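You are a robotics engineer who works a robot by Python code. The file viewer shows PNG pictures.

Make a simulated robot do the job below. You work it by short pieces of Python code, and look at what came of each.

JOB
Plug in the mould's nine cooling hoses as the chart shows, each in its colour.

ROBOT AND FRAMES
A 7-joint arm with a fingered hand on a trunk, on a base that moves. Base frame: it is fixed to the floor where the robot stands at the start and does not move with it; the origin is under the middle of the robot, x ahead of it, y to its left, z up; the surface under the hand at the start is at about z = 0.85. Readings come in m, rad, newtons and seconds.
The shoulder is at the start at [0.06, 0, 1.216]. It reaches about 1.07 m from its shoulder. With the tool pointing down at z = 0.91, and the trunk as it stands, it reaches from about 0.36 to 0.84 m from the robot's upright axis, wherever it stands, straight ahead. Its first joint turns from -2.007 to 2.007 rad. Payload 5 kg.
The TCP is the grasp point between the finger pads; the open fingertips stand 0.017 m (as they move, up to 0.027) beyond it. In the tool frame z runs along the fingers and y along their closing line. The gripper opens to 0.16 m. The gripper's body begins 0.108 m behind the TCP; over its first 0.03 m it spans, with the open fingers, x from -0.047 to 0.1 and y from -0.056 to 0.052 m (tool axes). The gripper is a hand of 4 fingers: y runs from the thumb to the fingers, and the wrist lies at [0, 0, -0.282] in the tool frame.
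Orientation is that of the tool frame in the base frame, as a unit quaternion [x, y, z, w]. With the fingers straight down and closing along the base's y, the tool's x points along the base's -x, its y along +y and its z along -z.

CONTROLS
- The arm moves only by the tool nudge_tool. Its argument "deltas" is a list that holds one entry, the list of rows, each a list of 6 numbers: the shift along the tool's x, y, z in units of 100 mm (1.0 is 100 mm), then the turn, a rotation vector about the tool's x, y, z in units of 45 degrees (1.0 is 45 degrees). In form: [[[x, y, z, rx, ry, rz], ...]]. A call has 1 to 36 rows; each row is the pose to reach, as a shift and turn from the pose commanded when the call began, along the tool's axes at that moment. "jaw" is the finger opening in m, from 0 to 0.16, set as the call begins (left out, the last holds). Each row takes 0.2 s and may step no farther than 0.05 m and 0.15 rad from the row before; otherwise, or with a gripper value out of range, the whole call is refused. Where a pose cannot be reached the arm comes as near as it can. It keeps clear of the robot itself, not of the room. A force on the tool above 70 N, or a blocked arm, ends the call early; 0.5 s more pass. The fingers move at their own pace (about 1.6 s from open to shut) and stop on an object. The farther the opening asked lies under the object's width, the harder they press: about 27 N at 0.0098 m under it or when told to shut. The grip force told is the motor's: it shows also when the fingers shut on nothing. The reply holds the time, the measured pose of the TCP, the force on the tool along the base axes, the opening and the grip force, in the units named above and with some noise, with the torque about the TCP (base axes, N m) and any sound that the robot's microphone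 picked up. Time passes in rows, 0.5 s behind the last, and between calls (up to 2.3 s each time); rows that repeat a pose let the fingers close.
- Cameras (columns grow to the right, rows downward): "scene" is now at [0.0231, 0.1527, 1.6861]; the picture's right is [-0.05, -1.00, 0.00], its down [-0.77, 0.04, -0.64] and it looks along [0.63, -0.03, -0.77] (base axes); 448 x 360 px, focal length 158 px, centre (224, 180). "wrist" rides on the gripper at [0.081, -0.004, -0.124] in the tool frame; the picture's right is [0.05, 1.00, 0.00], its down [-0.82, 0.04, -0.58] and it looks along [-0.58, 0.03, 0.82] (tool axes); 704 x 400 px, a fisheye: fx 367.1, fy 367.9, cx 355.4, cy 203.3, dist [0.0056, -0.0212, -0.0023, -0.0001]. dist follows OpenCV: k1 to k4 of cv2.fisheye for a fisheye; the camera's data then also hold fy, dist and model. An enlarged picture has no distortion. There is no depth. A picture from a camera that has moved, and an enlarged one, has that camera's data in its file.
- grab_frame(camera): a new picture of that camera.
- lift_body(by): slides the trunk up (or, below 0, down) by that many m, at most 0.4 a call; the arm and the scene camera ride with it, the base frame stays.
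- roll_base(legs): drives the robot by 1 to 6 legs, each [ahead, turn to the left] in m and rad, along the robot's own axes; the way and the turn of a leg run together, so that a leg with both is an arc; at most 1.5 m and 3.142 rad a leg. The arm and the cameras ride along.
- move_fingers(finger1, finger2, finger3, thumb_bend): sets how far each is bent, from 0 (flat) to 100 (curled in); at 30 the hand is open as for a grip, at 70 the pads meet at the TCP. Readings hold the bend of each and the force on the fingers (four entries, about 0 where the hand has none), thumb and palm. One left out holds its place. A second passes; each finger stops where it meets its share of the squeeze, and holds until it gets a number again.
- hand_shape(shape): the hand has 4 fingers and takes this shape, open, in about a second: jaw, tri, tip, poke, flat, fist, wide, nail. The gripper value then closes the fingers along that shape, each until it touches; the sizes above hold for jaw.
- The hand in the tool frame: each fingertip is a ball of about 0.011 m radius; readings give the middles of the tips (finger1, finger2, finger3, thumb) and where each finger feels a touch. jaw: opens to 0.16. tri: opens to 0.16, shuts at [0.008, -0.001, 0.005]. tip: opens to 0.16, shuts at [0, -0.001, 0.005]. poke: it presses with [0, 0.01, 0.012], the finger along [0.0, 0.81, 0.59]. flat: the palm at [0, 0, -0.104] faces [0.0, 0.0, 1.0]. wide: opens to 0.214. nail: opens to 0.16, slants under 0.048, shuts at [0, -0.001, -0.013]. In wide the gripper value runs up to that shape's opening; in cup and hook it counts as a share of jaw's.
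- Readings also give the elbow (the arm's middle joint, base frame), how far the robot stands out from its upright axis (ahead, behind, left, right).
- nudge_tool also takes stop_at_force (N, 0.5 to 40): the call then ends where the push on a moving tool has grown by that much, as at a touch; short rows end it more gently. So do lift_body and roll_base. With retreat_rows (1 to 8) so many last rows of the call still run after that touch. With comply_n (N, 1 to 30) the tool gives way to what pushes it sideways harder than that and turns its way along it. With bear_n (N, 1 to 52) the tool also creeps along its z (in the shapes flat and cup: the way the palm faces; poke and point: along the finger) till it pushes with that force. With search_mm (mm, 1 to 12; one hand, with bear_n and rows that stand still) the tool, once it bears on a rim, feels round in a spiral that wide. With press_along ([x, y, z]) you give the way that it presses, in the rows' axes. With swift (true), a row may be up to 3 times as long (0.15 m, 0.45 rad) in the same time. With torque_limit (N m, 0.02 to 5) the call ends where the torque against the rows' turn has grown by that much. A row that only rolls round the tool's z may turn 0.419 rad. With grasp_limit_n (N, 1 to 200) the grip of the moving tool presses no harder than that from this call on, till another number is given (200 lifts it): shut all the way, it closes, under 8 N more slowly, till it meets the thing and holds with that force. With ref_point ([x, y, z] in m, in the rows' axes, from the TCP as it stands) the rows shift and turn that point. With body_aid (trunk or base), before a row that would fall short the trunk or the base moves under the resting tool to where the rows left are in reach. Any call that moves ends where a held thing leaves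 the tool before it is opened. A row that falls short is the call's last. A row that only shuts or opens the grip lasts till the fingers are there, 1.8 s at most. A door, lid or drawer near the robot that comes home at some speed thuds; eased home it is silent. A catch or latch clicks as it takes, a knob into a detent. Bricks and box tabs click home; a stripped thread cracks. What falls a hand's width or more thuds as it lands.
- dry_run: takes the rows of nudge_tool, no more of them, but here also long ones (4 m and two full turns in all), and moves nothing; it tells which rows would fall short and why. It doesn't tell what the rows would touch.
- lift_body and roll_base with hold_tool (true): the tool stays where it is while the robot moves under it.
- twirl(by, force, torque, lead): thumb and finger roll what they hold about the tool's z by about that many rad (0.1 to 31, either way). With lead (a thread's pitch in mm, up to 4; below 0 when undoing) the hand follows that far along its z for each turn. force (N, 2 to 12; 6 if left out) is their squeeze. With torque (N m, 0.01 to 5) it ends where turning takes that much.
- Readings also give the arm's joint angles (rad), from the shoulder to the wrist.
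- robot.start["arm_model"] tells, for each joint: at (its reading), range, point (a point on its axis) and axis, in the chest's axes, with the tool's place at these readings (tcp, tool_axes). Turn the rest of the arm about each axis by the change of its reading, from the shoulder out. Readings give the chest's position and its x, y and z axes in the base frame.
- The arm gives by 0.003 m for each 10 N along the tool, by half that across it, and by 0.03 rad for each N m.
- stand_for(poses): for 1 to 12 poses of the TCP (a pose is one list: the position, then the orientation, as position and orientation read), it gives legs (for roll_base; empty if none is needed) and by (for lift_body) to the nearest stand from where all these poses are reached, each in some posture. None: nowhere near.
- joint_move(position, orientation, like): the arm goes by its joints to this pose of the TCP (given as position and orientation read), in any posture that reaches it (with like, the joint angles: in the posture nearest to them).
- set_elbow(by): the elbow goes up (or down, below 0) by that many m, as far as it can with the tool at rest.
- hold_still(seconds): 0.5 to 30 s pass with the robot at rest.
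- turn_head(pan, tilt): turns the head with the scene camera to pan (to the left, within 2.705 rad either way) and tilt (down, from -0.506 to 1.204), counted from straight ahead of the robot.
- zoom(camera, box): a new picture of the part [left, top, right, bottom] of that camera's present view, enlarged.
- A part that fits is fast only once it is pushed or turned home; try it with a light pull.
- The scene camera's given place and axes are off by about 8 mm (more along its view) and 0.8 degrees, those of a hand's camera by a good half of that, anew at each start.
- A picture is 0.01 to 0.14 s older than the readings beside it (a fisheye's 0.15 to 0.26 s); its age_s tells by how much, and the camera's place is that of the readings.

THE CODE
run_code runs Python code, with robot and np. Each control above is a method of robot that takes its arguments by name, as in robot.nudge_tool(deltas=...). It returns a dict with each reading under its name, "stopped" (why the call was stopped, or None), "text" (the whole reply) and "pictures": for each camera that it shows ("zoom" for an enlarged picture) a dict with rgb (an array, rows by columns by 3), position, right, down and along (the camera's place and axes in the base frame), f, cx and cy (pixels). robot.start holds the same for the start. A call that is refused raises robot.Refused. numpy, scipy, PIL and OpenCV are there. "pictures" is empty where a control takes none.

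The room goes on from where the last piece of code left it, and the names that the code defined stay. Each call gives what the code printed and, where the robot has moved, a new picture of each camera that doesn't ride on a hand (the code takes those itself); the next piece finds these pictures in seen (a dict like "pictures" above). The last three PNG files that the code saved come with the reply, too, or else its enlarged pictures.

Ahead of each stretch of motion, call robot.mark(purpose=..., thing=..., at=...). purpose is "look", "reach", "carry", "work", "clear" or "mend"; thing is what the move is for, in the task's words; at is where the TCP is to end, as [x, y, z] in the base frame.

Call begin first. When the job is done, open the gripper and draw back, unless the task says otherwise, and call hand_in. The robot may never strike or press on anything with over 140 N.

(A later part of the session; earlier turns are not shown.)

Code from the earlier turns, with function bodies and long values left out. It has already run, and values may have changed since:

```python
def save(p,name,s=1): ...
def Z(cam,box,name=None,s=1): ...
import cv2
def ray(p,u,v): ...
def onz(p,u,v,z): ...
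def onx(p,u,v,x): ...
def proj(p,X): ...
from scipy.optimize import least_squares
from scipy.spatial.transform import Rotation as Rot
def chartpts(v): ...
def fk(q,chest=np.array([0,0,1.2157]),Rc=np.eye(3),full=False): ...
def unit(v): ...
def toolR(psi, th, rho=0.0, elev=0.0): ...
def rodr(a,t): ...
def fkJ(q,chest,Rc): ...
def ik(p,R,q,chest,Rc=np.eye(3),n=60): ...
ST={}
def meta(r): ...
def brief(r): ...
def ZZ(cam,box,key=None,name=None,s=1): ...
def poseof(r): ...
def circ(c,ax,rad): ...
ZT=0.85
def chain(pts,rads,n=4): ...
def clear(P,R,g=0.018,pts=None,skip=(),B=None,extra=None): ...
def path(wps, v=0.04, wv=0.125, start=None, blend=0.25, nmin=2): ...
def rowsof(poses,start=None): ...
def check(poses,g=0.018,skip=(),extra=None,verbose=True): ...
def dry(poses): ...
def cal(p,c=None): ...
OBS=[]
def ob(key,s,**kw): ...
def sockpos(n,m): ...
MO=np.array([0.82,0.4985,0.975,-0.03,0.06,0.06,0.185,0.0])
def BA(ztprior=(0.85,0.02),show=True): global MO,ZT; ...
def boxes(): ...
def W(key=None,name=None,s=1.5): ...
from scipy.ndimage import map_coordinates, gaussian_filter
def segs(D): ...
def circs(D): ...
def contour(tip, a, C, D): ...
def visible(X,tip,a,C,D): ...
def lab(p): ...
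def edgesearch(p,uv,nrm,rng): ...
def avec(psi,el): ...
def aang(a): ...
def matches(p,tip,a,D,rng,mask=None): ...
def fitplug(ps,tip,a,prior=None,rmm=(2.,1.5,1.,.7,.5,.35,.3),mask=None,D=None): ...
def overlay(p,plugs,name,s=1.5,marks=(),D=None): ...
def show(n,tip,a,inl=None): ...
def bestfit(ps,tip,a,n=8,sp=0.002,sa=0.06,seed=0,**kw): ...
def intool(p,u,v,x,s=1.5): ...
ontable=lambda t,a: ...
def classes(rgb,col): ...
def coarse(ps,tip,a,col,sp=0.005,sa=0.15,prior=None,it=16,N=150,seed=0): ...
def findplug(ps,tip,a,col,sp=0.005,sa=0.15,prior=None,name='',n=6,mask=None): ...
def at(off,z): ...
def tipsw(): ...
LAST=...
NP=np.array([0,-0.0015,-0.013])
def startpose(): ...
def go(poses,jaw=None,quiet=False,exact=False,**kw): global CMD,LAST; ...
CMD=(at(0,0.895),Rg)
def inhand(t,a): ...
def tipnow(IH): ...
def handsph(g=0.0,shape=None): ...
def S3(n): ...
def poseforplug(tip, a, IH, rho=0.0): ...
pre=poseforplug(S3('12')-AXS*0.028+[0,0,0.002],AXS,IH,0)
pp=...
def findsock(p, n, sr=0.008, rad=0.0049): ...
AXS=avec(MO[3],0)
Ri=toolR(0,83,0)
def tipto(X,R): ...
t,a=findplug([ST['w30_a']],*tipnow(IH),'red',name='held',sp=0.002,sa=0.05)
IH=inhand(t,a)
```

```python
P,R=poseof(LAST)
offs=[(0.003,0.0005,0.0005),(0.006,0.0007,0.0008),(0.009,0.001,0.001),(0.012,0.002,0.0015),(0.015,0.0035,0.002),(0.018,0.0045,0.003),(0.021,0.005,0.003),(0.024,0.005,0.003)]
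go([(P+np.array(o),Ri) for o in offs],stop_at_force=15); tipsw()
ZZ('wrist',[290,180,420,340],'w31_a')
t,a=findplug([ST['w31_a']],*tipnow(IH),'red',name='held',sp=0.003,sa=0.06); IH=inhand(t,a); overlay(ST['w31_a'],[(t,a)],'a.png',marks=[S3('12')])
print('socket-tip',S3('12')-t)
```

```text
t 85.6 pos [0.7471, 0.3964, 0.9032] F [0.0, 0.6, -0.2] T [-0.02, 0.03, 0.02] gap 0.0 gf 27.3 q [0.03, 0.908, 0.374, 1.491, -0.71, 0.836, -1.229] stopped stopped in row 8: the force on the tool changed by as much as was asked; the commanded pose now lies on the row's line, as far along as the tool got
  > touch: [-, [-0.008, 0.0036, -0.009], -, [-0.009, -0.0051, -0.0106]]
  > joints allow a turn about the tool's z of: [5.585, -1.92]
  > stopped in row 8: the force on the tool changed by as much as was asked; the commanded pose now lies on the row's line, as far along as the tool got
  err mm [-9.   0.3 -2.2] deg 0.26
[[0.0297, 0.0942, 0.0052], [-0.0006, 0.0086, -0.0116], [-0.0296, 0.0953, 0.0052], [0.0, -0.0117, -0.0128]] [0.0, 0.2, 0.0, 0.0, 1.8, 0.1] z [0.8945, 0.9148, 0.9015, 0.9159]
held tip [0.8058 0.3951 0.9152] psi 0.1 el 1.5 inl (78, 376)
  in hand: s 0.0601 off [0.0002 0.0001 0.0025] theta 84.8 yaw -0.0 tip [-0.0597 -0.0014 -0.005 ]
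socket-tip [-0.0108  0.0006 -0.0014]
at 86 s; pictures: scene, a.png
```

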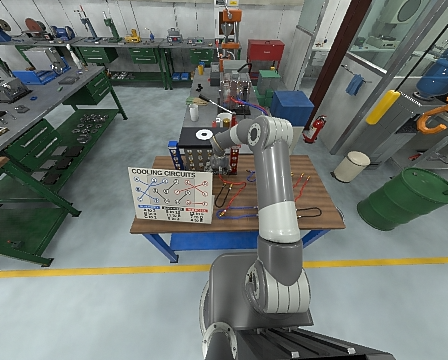

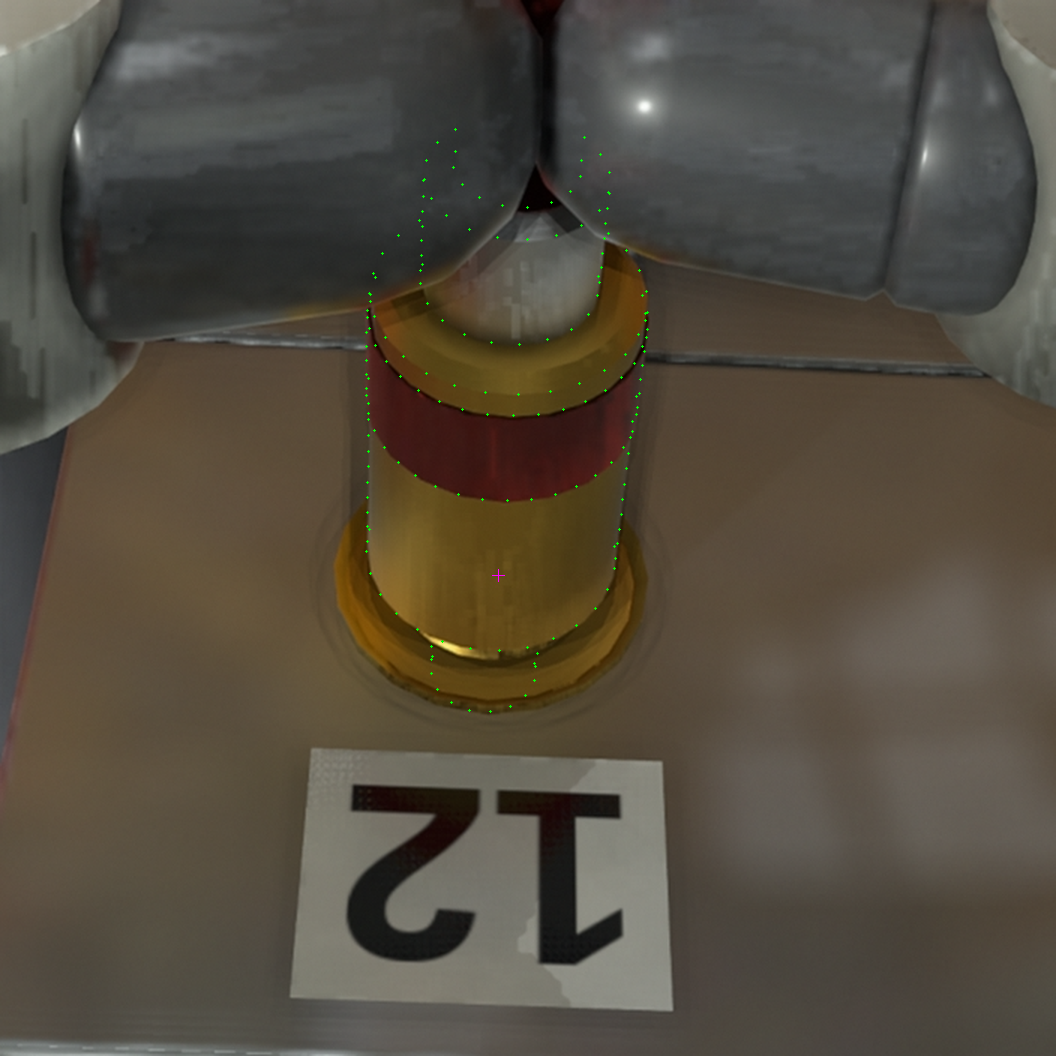

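```python
P,R=poseof(LAST)
go([(P+AXS*0.0015*i,Ri) for i in range(1,9)],stop_at_force=30); tipsw()
ZZ('wrist',[290,180,420,340],'w32_a')
t,a=findplug([ST['w32_a']],t,a,'red',name='held',sp=0.002,sa=0.04); IH=inhand(t,a); overlay(ST['w32_a'],[(t,a)],'a.png',marks=[S3('12')])
print('socket-tip',S3('12')-t); print(LAST['text'])
```

```text
t 87.4 pos [0.7519, 0.3963, 0.904] F [-18.5, -1.5, -0.1] T [0.0, -0.17, -0.03] gap 0.0 gf 27.5 q [0.026, 0.92, 0.372, 1.47, -0.712, 0.843, -1.234] stopped None
  > touch: [-, [-0.007, 0.0029, -0.0085], -, [-0.0078, -0.0062, -0.0113]]
  > joints allow a turn about the tool's z of: [5.585, -1.92]
  > heard: snap
  err mm [-7.2 -0.1  0.8] deg 0.11
[[0.0297, 0.0942, 0.0052], [-0.0006, 0.0086, -0.0116], [-0.03, 0.0943, 0.0055], [0.0, -0.0117, -0.0128]] [0.0, 2.0, 0.0, 0.0, 6.6, 0.1] z [0.895, 0.9156, 0.902, 0.9167]
held tip [0.8081 0.3953 0.9145] psi -0.3 el 1.1 inl (67, 328)
  in hand: s 0.0577 off [0.0004 0.0007 0.0035] theta 84.1 yaw -0.3 tip [-0.0571 -0.0011 -0.0036]
socket-tip [-0.0132  0.0005 -0.0006]
time: 87.4
position: [0.7519, 0.3963, 0.904]
orientation: [0.0, 0.998, -0.001, 0.061]
force: [-18.5, -1.5, -0.1]
wrist_torque: [0.0, -0.17, -0.03]
finger_gap: 0.0
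grasp_force: 27.5
shape: nail
bend: [27.0, 75.0, 27.0, 85.0]
finger forces: [0.0, 2.0, 0.0, 0.0, 6.6, 0.1]
fingertips: [[0.0297, 0.0942, 0.0052], [-0.0006, 0.0086, -0.0116], [-0.03, 0.0943, 0.0055], [0.0, -0.0117, -0.0128]]
touch: [-, [-0.007, 0.0029, -0.0085], -, [-0.0078, -0.0062, -0.0113]]
joint angles: [0.026, 0.92, 0.372, 1.47, -0.712, 0.843, -1.234]
elbow: [0.4363, 0.2668, 1.4219]
joints allow a turn about the tool's z of: [5.585, -1.92]
trunk travel left (down, up): [-0.826, 0.164]
robot x, y, heading: [0.0427, 0.257, 0.009]
stands out: [0.751, 0.302, 0.345, 0.345]
chest position: [0.0441, 0.2517, 1.217]
chest axes: [[1.0, 0.0085, 0.0015], [-0.0085, 1.0, 0.0], [-0.0015, 0.0, 1.0]]
head pan, tilt: [-0.047, 0.883]
heard: snap
at 87 s; pictures: scene, a.png
```

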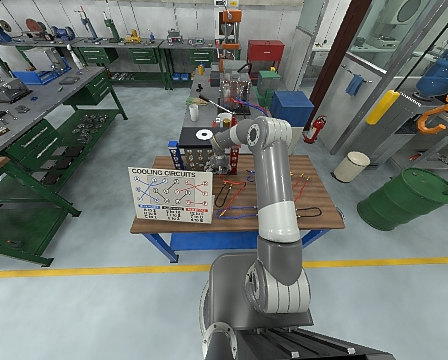

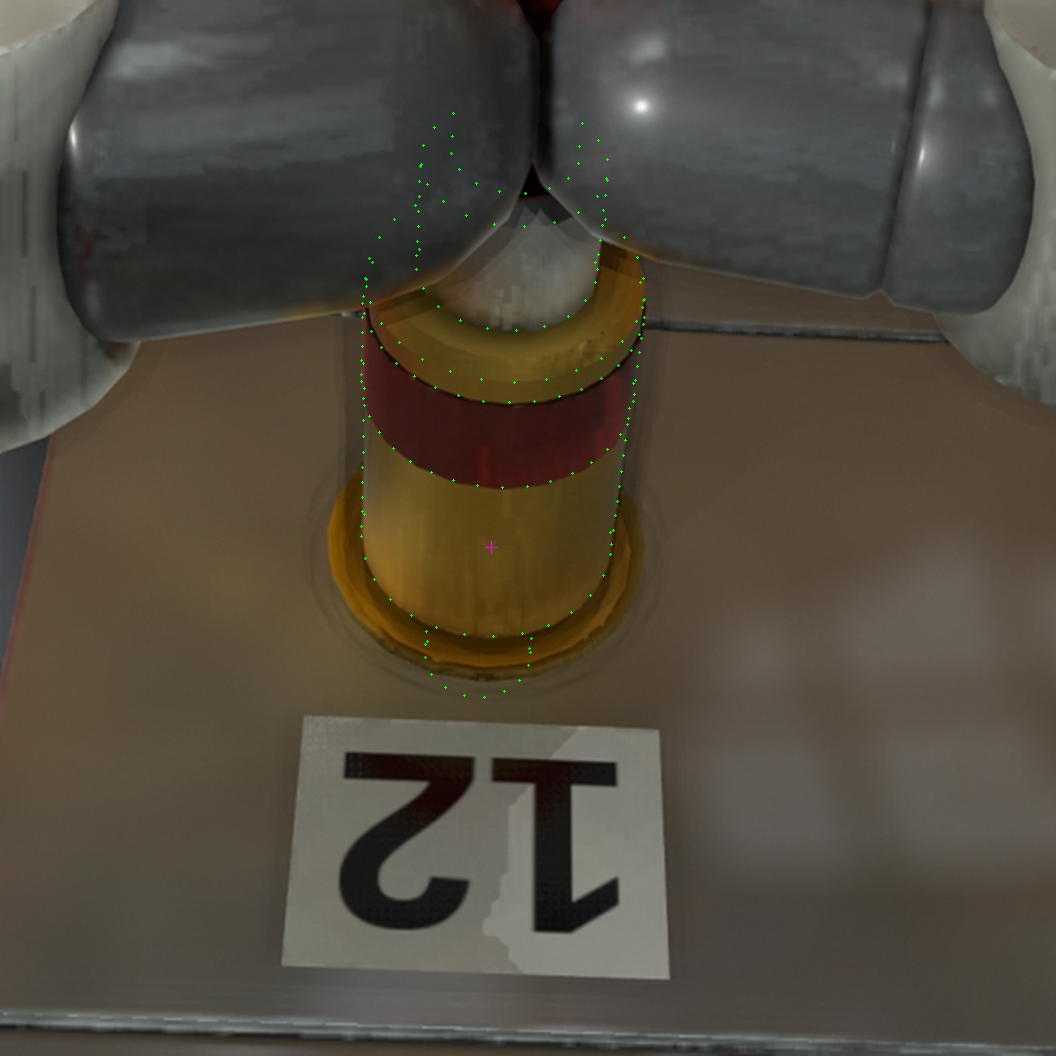

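```python
C=CMD[0]
go([(C-AXS*d,Ri) for d in (0.005,0.010,0.0125,0.0125,0.0125)],exact=True)
ZZ('wrist',[290,180,420,340],'w33_a')
t,a=findplug([ST['w33_a']],t,a,'red',name='held',sp=0.0015,sa=0.03); print('socket-tip',S3('12')-t); overlay(ST['w33_a'],[(t,a)],'a.png',marks=[S3('12')])
```

```text
t 88.9 pos [0.749, 0.396, 0.9058] F [4.9, -1.0, -0.5] T [0.01, 0.07, 0.06] gap 0.0 gf 27.1 q [0.028, 0.904, 0.372, 1.494, -0.71, 0.826, -1.223] stopped None
  > mean force: [3.86, -0.27, -0.26]
  > touch: [-, -, -, [-0.0094, -0.0052, -0.0101]]
  > joints allow a turn about the tool's z of: [5.585, -1.92]
  err mm [ 2.4 -0.4  2.6] deg 0.32
held tip [0.808  0.3968 0.9147] psi 0.8 el 0.5 inl (76, 356)
socket-tip [-0.0131 -0.001  -0.0009]
at 89 s; pictures: scene, a.png
```

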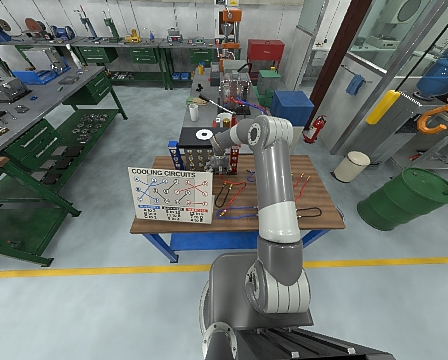

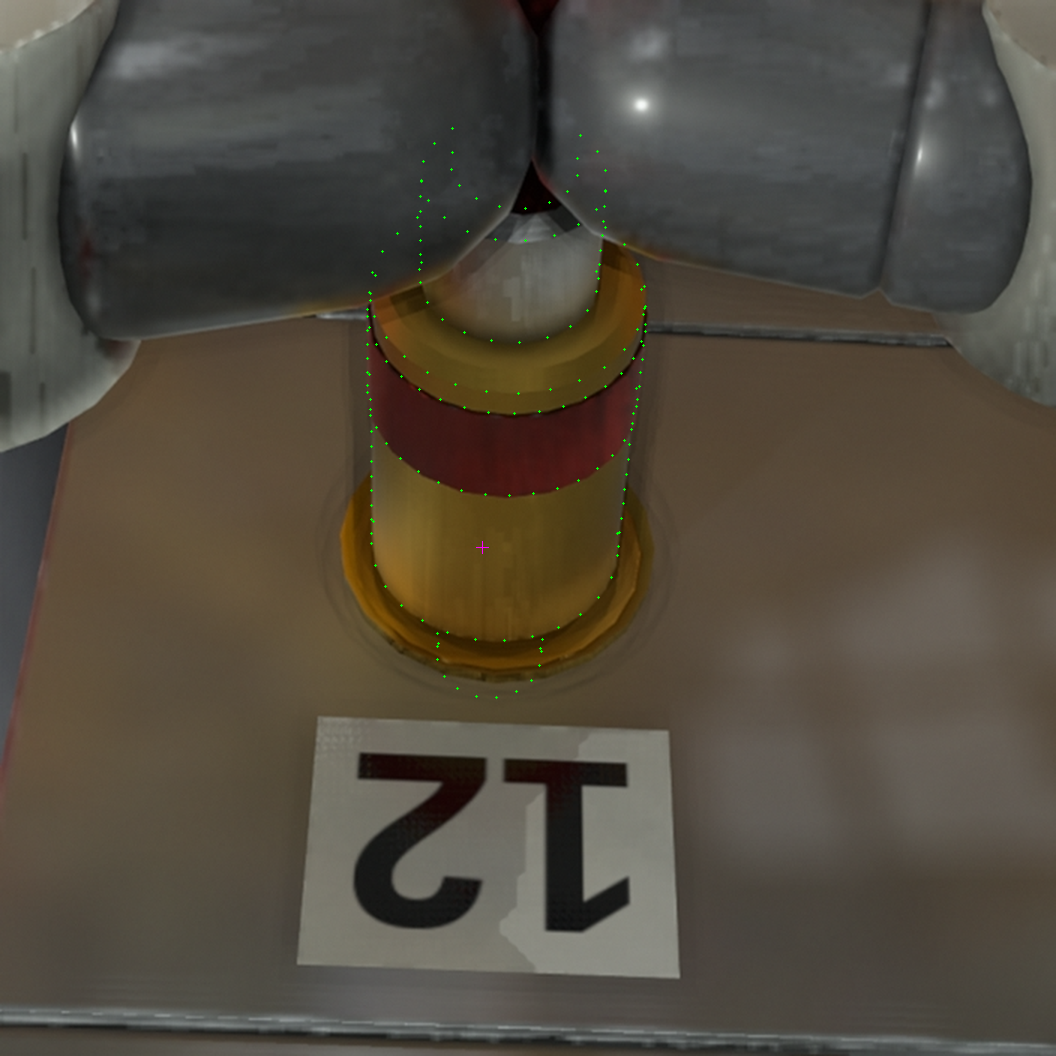

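```python
p=ZZ('scene',[205,195,250,230],'s33','a.png',2); ZZ('scene',[200,160,275,225],'s33b','b.png',2)
```

```text
at 89 s; pictures: a.png, b.png
```

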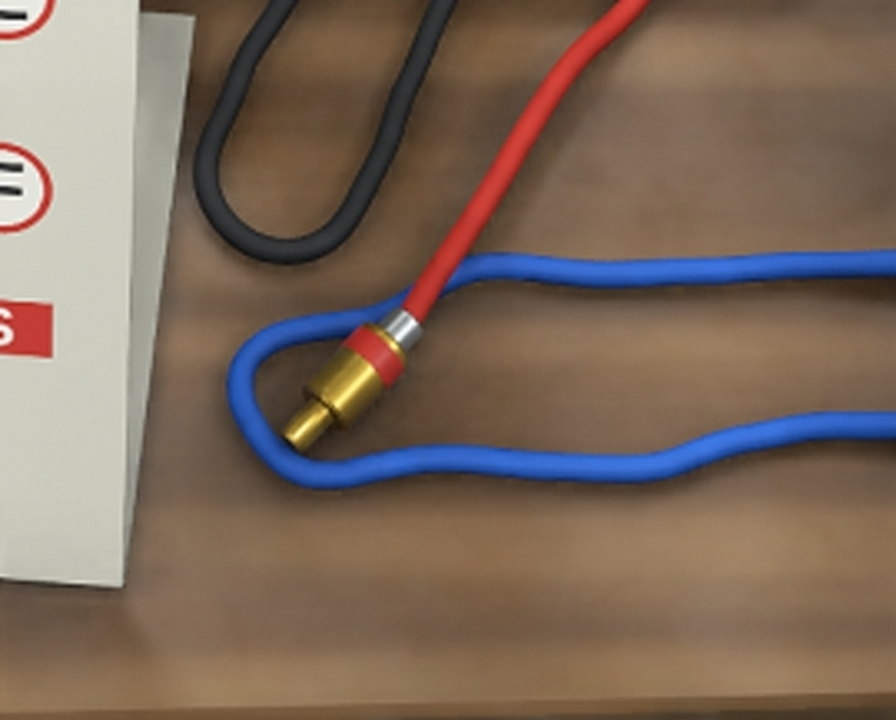

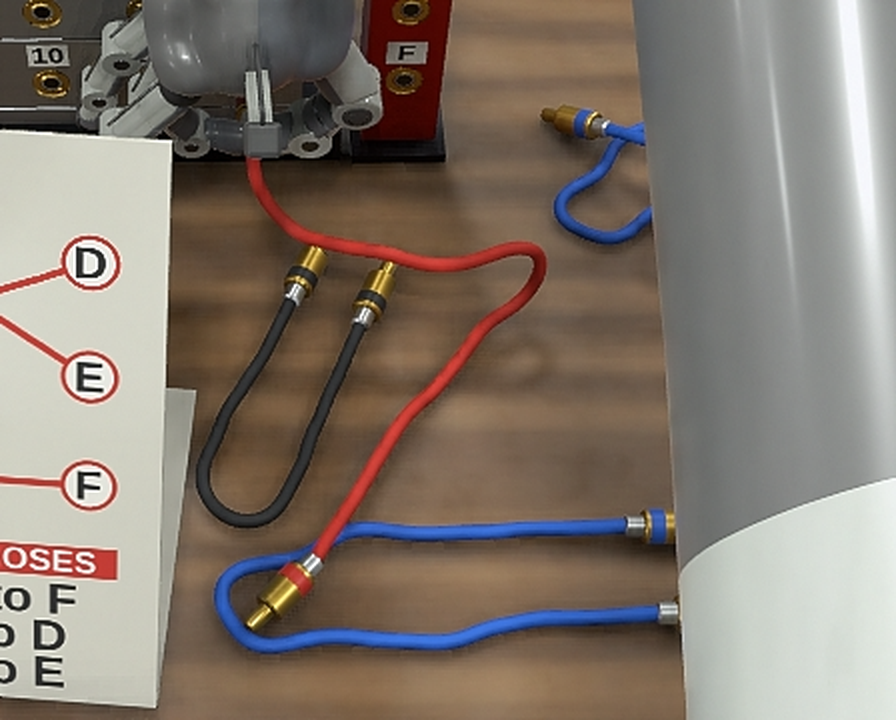

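```python
q=cal(ST['s33']); t0=onz(q,293/2,441/2,0.855); r0=onz(q,412/2,317/2,0.868)
tipdown=lambda t,a:[(t[2]-ZT-0.0045)/0.001]
t,a=findplug([ST['s33']],t0,t0-r0,'red',name='free',prior=tipdown,sp=0.003); overlay(ST['s33'],[(t,a)],'a.png',2)
def graspT(t,a,s=0.0595,th=84,rho=0.8):
    psi,el=np.degrees(aang(a)); R=toolR(psi,th,rho,el); return t-a*s-R@NP,R
G,Rg=graspT(t,a,th=80); print(G,clear(G,Rg,0.02)[:6])
P,R=poseof(LAST); psi=np.degrees(aang(a)[0])
pp=[(P,R),(P+[0,0,0.002],R)]+path([(P+[-0.012,-0.003,0.045],R),([0.66,0.31,1.02],toolR(-35,86)),([0.55,0.26,1.01],toolR(-130,90)),(G+[0,0,0.055],Rg)],v=0.03,wv=0.135,start=(P+[0,0,0.002],R))
check(pp,0.024); dry(pp)
```

```text
free tip [0.4637 0.4025 0.8547] psi 133.6 el -4.6 inl (88, 566)
[0.5026 0.3592 0.8465] [(-0.0023, 'f1', 'table'), (-0.002, 'th', 'table'), (-0.0009, 'f2', 'table'), (0.0034, 'f3', 'table'), (0.0267, 'palm', 'chart'), (0.0464, 'wr', 'chart')]
35 rows; ik err 0.0002 q [-0.44  0.56 -0.26  2.19  0.29  0.59  2.05] 
  clear: [(0.01, ('f3', 'mould'), 0), (0.0108, ('palm', 'mould'), 0), (0.0117, ('palm', 'top'), 2), (0.0231, ('palm', 'chart'), 34), (0.0238, ('wr', 'top'), 1), (0.0243, ('f3', 'top'), 3)]
dry: every row is in reach
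fingertips at the last pose, as now bent (base frame): [[0.452, 0.275, 0.894], [0.495, 0.354, 0.912], [0.411, 0.319, 0.9], [0.51, 0.368, 0.914]]
at 89 s; pictures: scene, a.png
```

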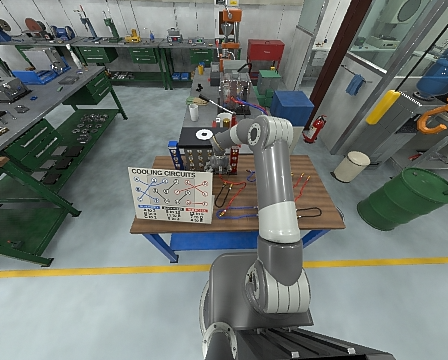

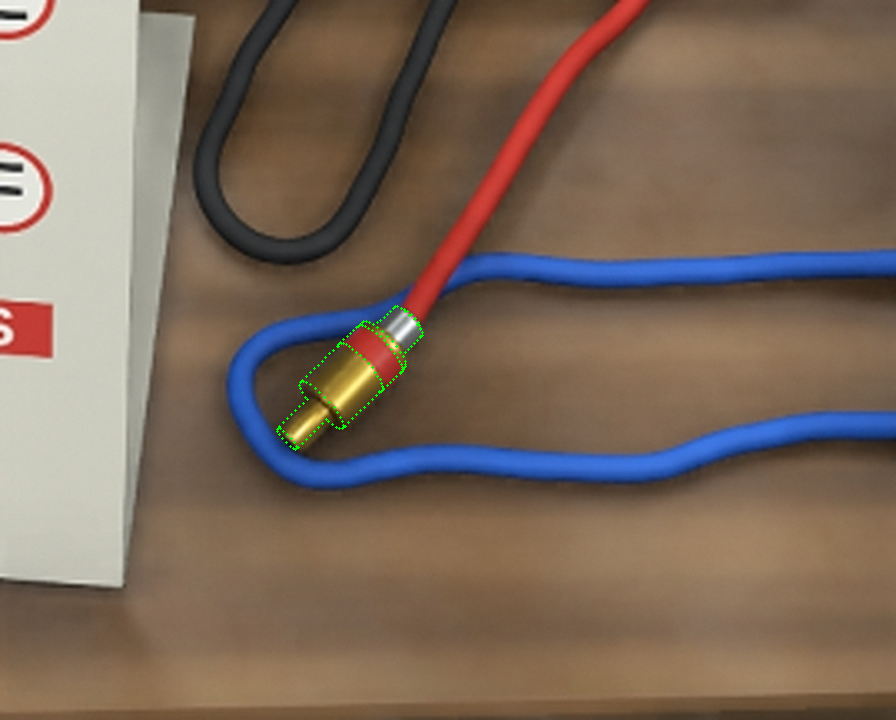

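```python
robot.mark(purpose='clear',thing='red hose in socket 12',at=[0.737,0.393,0.95])
robot.mark(purpose='reach',thing='free end of red hose',at=[float(x) for x in G])
go(pp,jaw=0.022); tipsw()
W('w34','b.png'); ZZ('scene',[195,140,285,230],'s34','c.png',2)
def zplug(t,a,key,half=70):
    w=W(); u,v=proj(cal(w),t-a*0.028)[0]; u=np.clip(u,half,704-half); v=np.clip(v,half,400-half); return ZZ('wrist',[u-half,v-half,u+half,v+half],key)
zplug(t,a,'w34_a',80); t,a=findplug([ST['w34_a']],t,a,'red',name='free'); overlay(ST['w34_a'],[(t,a)],'a.png')
```

```text
t 96.4 pos [0.5034, 0.3609, 0.9016] F [-0.6, 0.5, 0.0] T [-0.01, -0.01, 0.0] gap 0.0227 gf 0.0 q [-0.454, 0.564, -0.276, 2.185, 0.302, 0.597, 2.049] stopped None
  > joints allow a turn about the tool's z of: [2.269, -6.109]
  err mm [0.8 1.7 0.1] deg 0.37
[[0.0291, 0.1254, -0.0149], [-0.0001, 0.0223, -0.0117], [-0.0292, 0.1253, -0.0147], [-0.0005, -0.024, -0.014]] [0.0, 0.0, 0.1, 0.1, 0.0, 0.0] z [0.9155, 0.9136, 0.9206, 0.9153]
free tip [0.4611 0.4009 0.8591] psi 135.5 el -4.1 inl (126, 573)
at 96 s; pictures: scene, b.png, c.png, a.png
```

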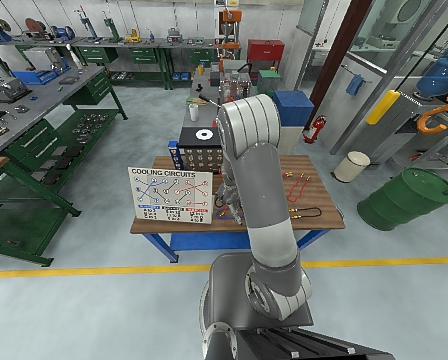

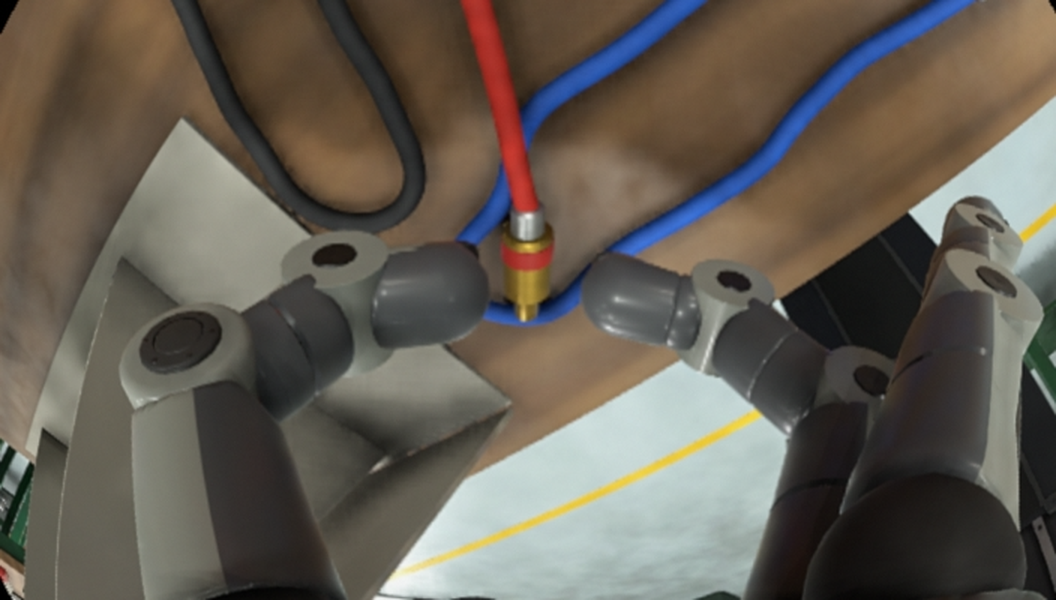

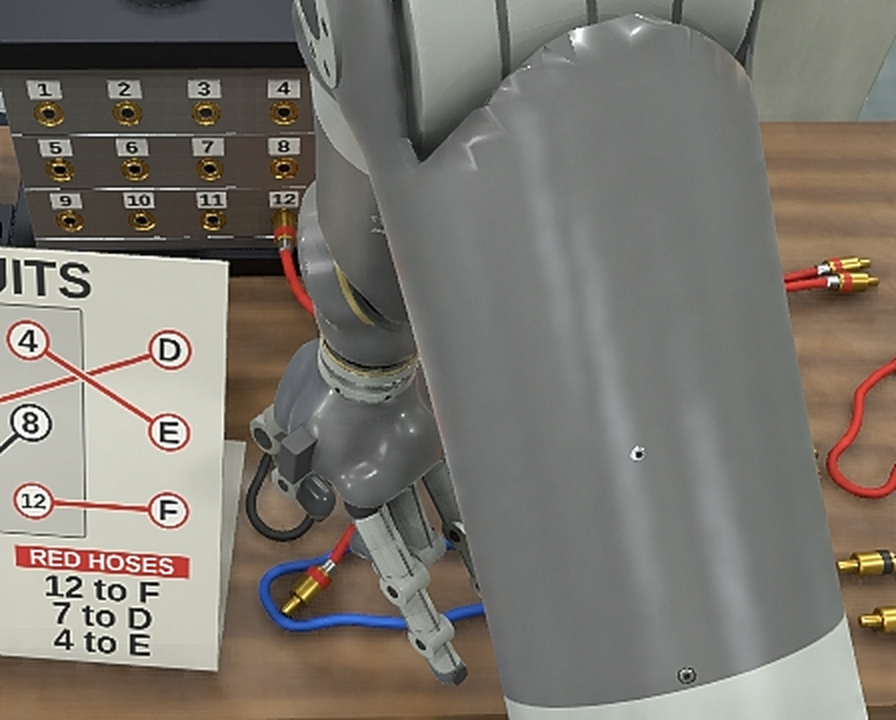

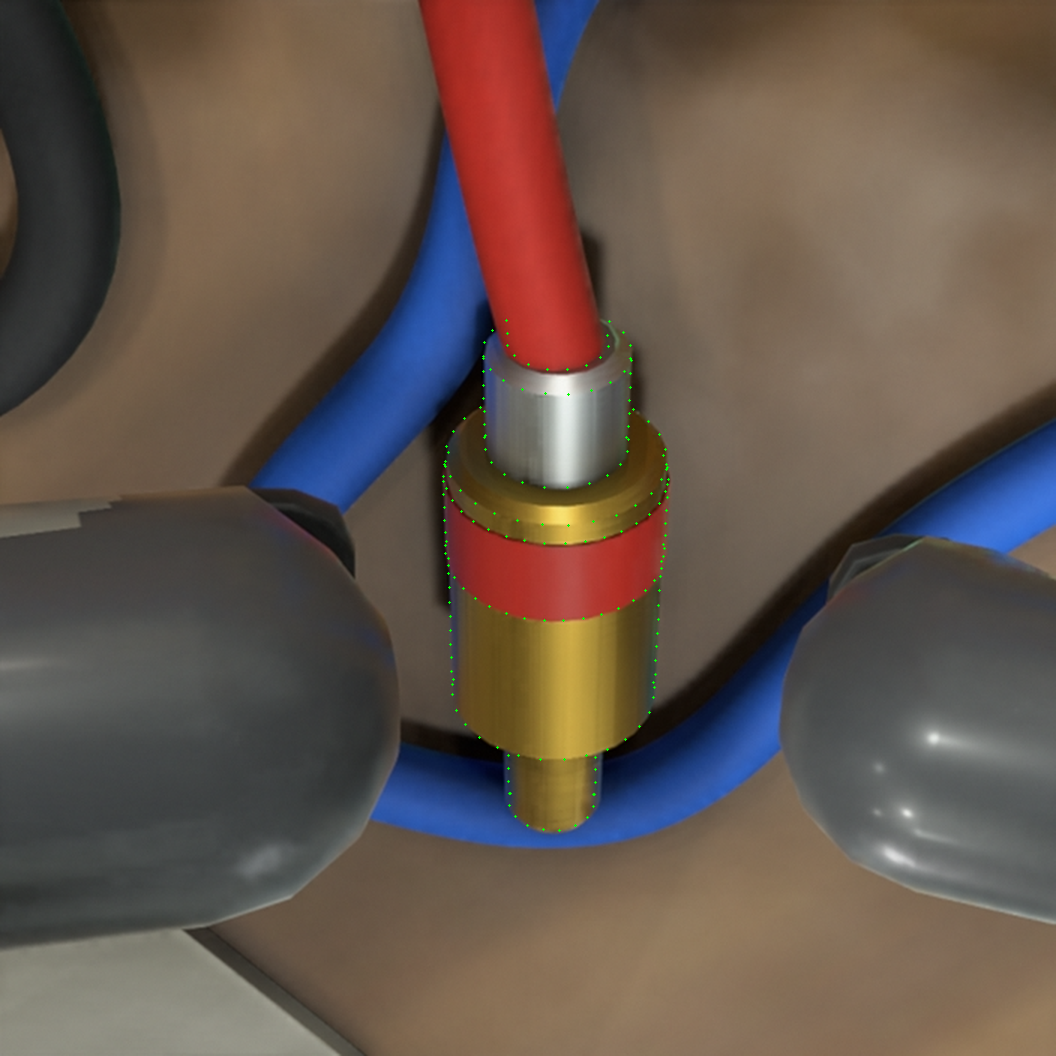

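```python
def hosept(p,t,a,uv,s=1.5):
    # point of the hose seen at uv, taken at the plug axis' height there
    o,d=ray(cal(p),(uv[0]+.5)/s-.5,(uv[1]+.5)/s-.5); n=unit(np.cross(a,np.cross([0,0,1],a))); X=o+d*((t-o)@n)/(d@n); return X
X=hosept(ST['w34_a'],t,a,(535,272)); print(X,(t-X)@a, t-a*0.0595)
gp=t-a*0.0595; lat=unit(np.cross([0,0,1],a)); gp=gp+lat*((X-gp)@lat); gp[2]=0.8665
Rg=toolR(141,77,1.0,-4); G=gp-Rg@NP
go(path([(G+[0,0,0.012],Rg),(G,Rg)],v=0.014,wv=0.05),jaw=0.018)
go([(G,Rg)]*2,jaw=0.0); tipsw()
robot.mark(purpose='carry',thing='red hose to socket F',at=[0.75,0.301,0.9])
go(path([(G+[0.002,-0.004,0.04],Rg)],v=0.012)); tipsw()
W('w35','b.png'); ZZ('wrist',[280,140,430,310],'w35_a'); ZZ('scene',[195,140,285,230],'s35','c.png',2)
t,a=findplug([ST['w35_a']],*tipnow((np.array([-0.058,-0.001,0.002]),unit([-0.97,0,0.22]))),'red',name='held'); IH=inhand(t,a); overlay(ST['w35_a'],[(t,a)],'a.png')
```

```text
[0.5039 0.3614 0.8632] 0.05844759171495433 [0.5034 0.3593 0.8633]
t 97.9 pos [0.5019, 0.3621, 0.8533] F [-0.1, -0.1, 0.2] T [-0.01, 0.01, -0.02] gap 0.0185 gf 0.1 q [-0.333, 0.696, -0.169, 2.121, 0.339, 0.574, 1.868] stopped None
  > joints allow a turn about the tool's z of: [2.269, -6.109]
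  err mm [-0.1  1.5 -0.4] deg 0.37
t 98.8 pos [0.5023, 0.3605, 0.855] F [1.5, 1.0, 2.6] T [0.04, 0.0, 0.02] gap 0.0036 gf 3.8 q [-0.33, 0.695, -0.169, 2.122, 0.339, 0.574, 1.866] stopped None
  > joints allow a turn about the tool's z of: [2.269, -6.109]
  err mm [ 0.3 -0.1  1.3] deg 0.41
[[0.03, 0.1205, -0.0103], [-0.0004, 0.0125, -0.0102], [-0.03, 0.1209, -0.0106], [0.0, -0.0161, -0.0127]] [0.1, 0.1, 0.1, 0.0, 0.0, 0.1] z [0.8619, 0.8653, 0.8717, 0.8673]
t 100.4 pos [0.5037, 0.3578, 0.8932] F [-0.3, 0.8, -0.4] T [-0.05, 0.03, 0.02] gap 0.0 gf 5.1 q [-0.374, 0.606, -0.223, 2.136, 0.265, 0.663, 1.881] stopped None
  > touch: [-, [-0.0051, 0.0042, -0.0053], -, [-0.007, -0.006, -0.0046]]
  > joints allow a turn about the tool's z of: [2.443, -5.934]
  err mm [-0.3  1.2 -0.5] deg 0.47
[[0.0292, 0.1127, -0.007], [-0.0003, 0.0111, -0.0106], [-0.0301, 0.1131, -0.0049], [0.0004, -0.0154, -0.0131]] [0.1, 1.1, 0.0, 0.1, 0.4, 0.0] z [0.8979, 0.9039, 0.9048, 0.9058]
held tip [0.421  0.4163 0.8082] psi 145.9 el -42.9 inl (43, 4)
  in hand: s 0.1423 off [ 0.001  -0.0005  0.0008] theta 38.2 yaw 2.6 tip [-0.087   0.0044  0.0995]
at 100 s; pictures: scene, b.png, c.png, a.png
```

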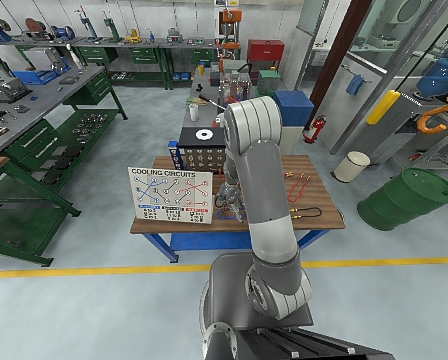

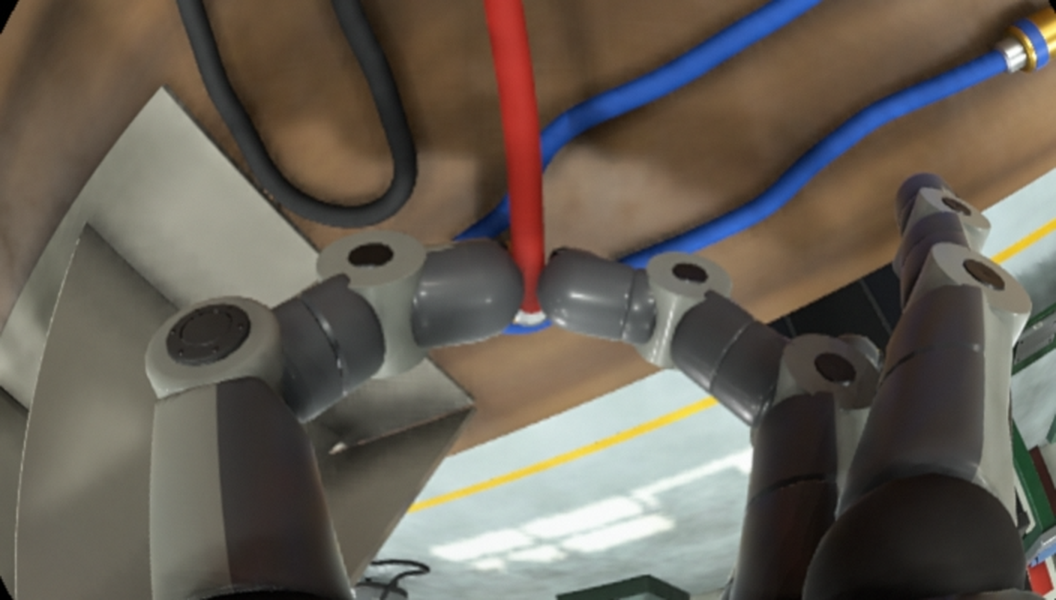

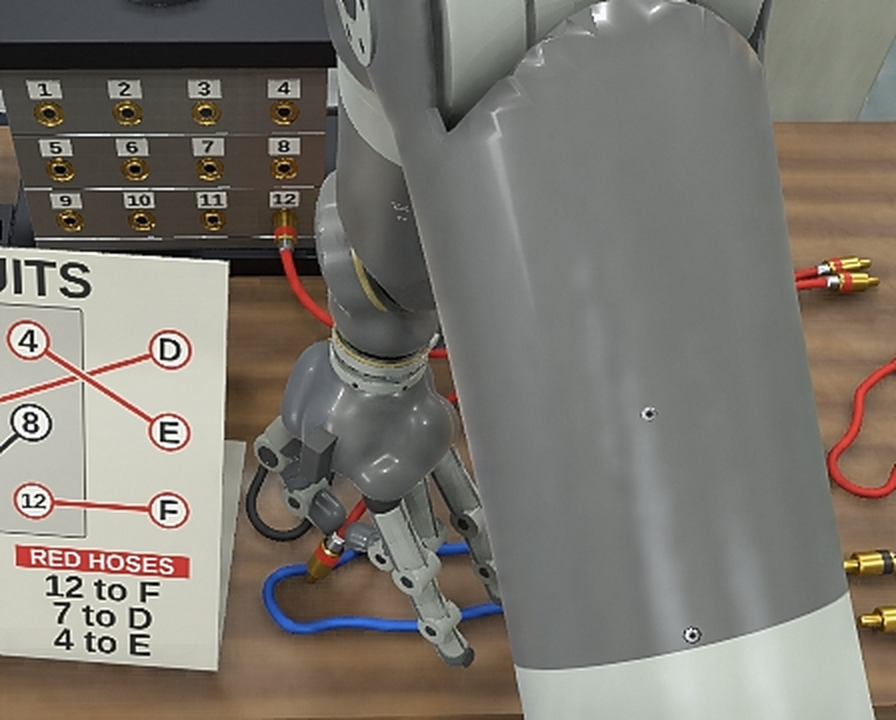

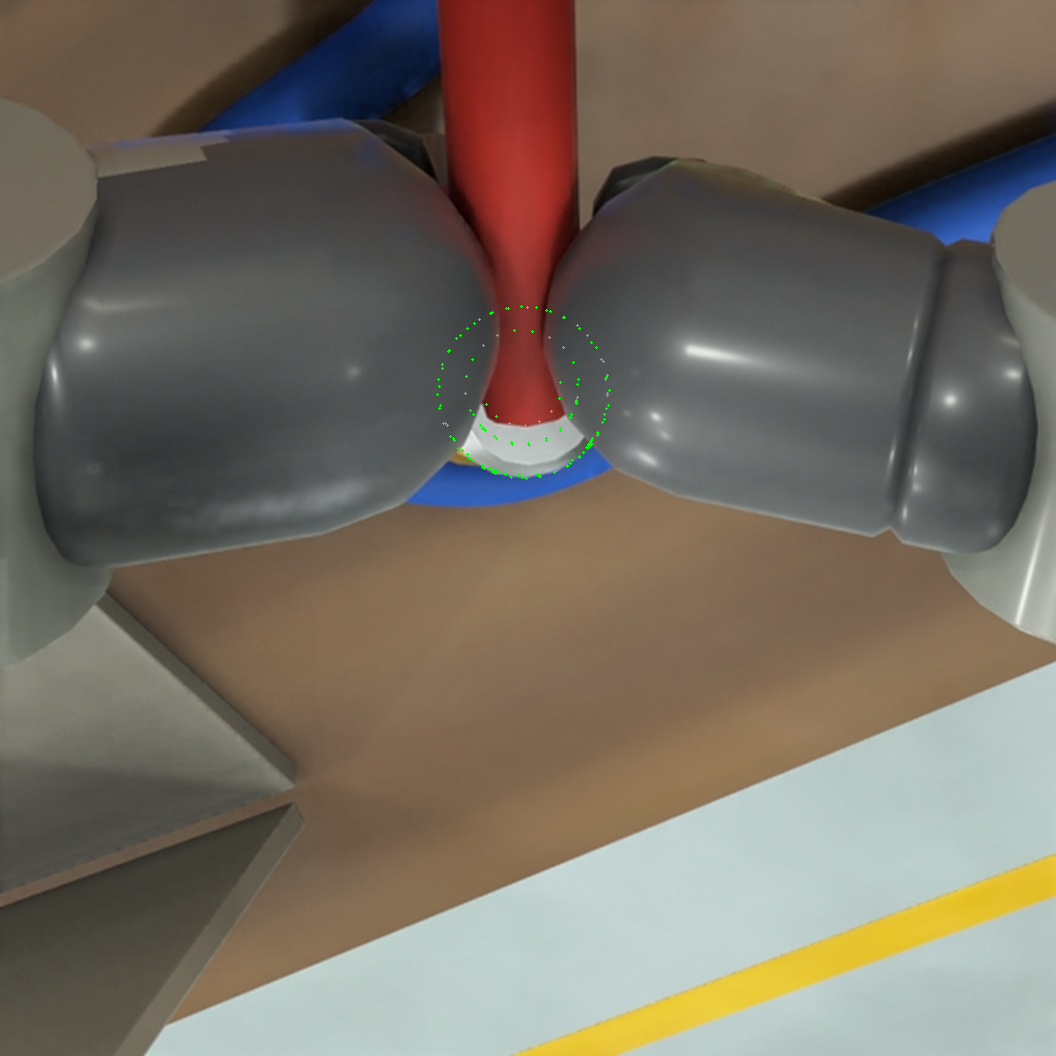

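```python
robot.mark(purpose='mend',thing='free end of red hose',at=[float(x) for x in G])
go(path([(G+[0.002,-0.003,0.002],Rg)],v=0.012)+[(G+[0.002,-0.003,0.002],Rg)]*2); tipsw(); print(LAST['bend'])
W('w36','b.png'); ZZ('wrist',[280,140,430,310],'w36_a','a.png',1.5); ZZ('scene',[205,190,255,230],'s36','c.png',2)
```

```text
t 102.3 pos [0.5031, 0.3565, 0.8568] F [1.0, 0.5, 2.9] T [-0.35, 0.13, 0.07] gap 0.0 gf 5.9 q [-0.347, 0.693, -0.192, 2.115, 0.328, 0.59, 1.868] stopped None
  > mean force: [-0.01, -0.63, 3.48]
  > joints allow a turn about the tool's z of: [2.269, -5.934]
  err mm [-0.9 -1.1  1.1] deg 0.37
[[0.0299, 0.1165, -0.0066], [-0.0003, 0.0111, -0.0106], [-0.0293, 0.1067, -0.002], [0.0004, -0.0154, -0.0131]] [0.0, 0.0, 0.0, 0.0, 0.1, 0.1] z [0.8614, 0.8676, 0.8658, 0.8693]
[8.0, 74.0, 17.0, 60.0]
at 102 s; pictures: scene, b.png, a.png, c.png
```

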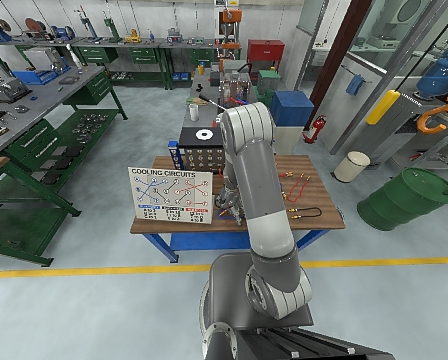

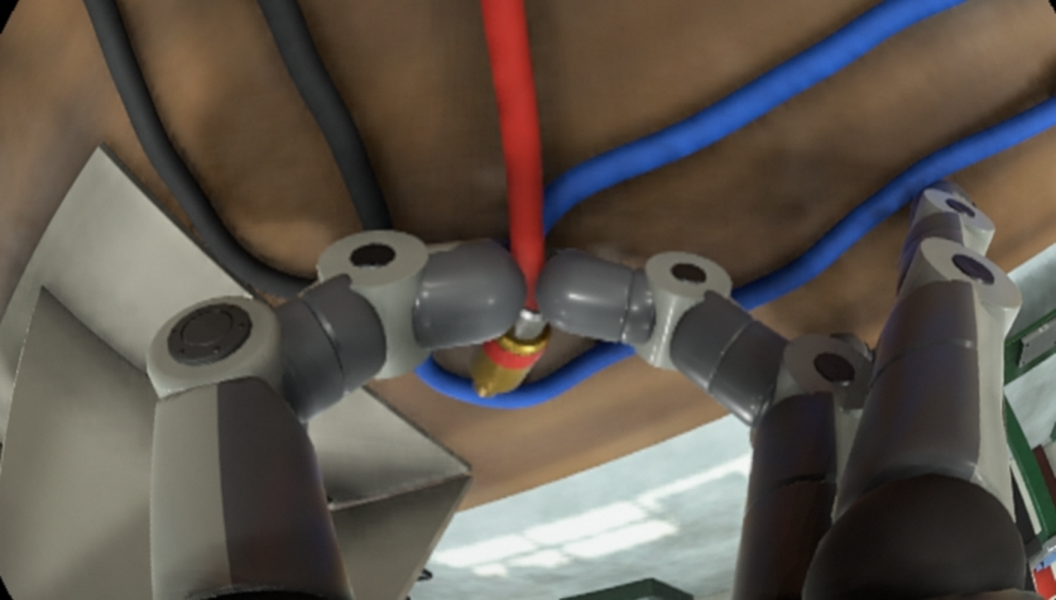

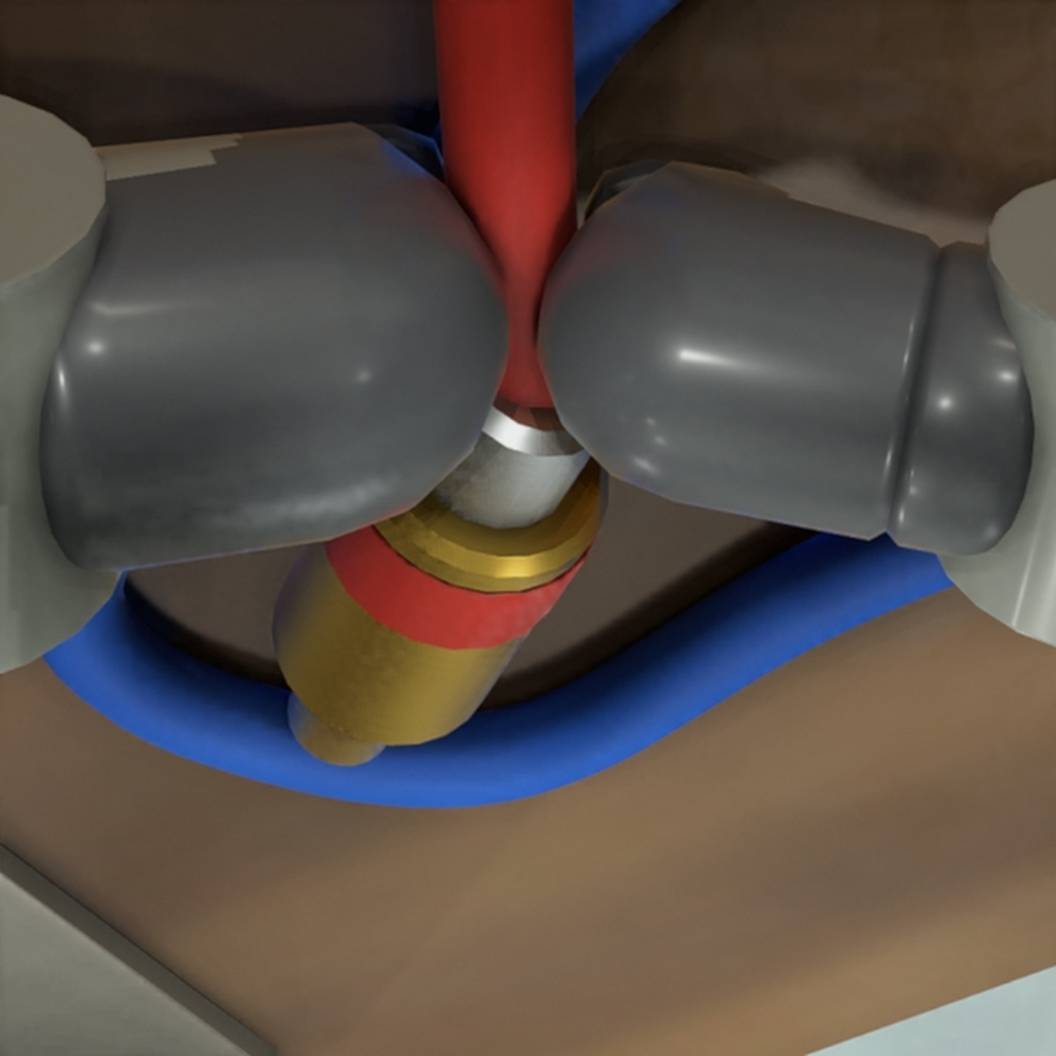

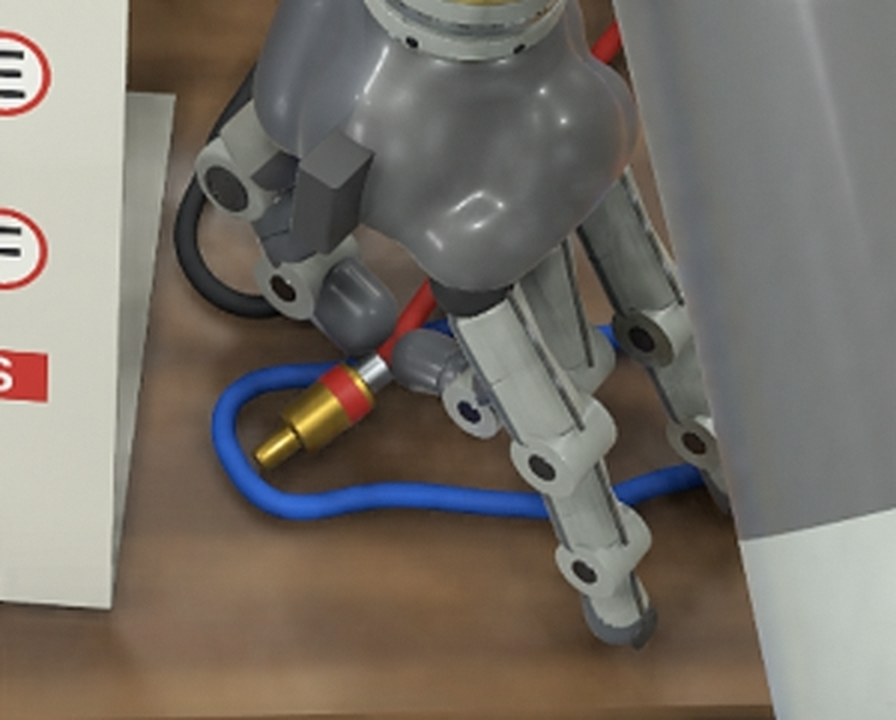

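```python
Rg=toolR(160,84,0.8); G=np.array([0.582,0.274,0.862])-Rg@NP; ah=avec(np.radians(160),0)
robot.mark(purpose='mend',thing='free end of red hose',at=[float(x) for x in G])
P,R=poseof(LAST)
pp=path([(P+[0.012,-0.015,0.04],toolR(146,82,1)),(G+ah*0.032+[0,0,0.04],Rg),(G+ah*0.008+[0,0,0.008],Rg),(G,Rg)],v=0.018,wv=0.06)
check(pp,0.01,skip=('table',)); go(pp); tipsw()
W('w37','b.png'); ZZ('wrist',[280,140,430,310],'w37_a','a.png',1.5); ZZ('scene',[205,160,280,225],'s37','c.png',2)
```

```text
11 rows; ik err 0.0001 q [-0.18  0.78 -0.19  1.92  0.13  0.67  1.53] 
  clear: [(0.0323, ('palm', 'chart'), 0), (0.0484, ('fore', 'chart'), 0), (0.0525, ('wr', 'chart'), 0), (0.0607, ('th', 'chart'), 0), (0.0885, ('th', 'gusR'), 0), (0.0966, ('f3', 'chart'), 0)]
t 105.1 pos [0.5798, 0.2717, 0.8495] F [-2.0, 0.5, 5.0] T [-0.44, 0.1, -0.15] gap 0.0003 gf 11.3 q [-0.187, 0.782, -0.195, 1.922, 0.124, 0.661, 1.55] stopped None
  > touch: [[0.0307, 0.1179, 0.0006], -, [-0.0284, 0.1091, 0.004], [0.0017, -0.0054, -0.0045]]
  > joints allow a turn about the tool's z of: [2.618, -5.411]
  err mm [-0.3 -1.2  0.4] deg 0.62
[[0.0305, 0.1182, -0.0087], [-0.0006, 0.01, -0.0116], [-0.0301, 0.1102, -0.0046], [0.0004, -0.0154, -0.0131]] [3.0, 0.1, 1.1, 0.0, 1.6, 0.1] z [0.8575, 0.8613, 0.8594, 0.8622]
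at 105 s; pictures: scene, b.png, a.png, c.png
```

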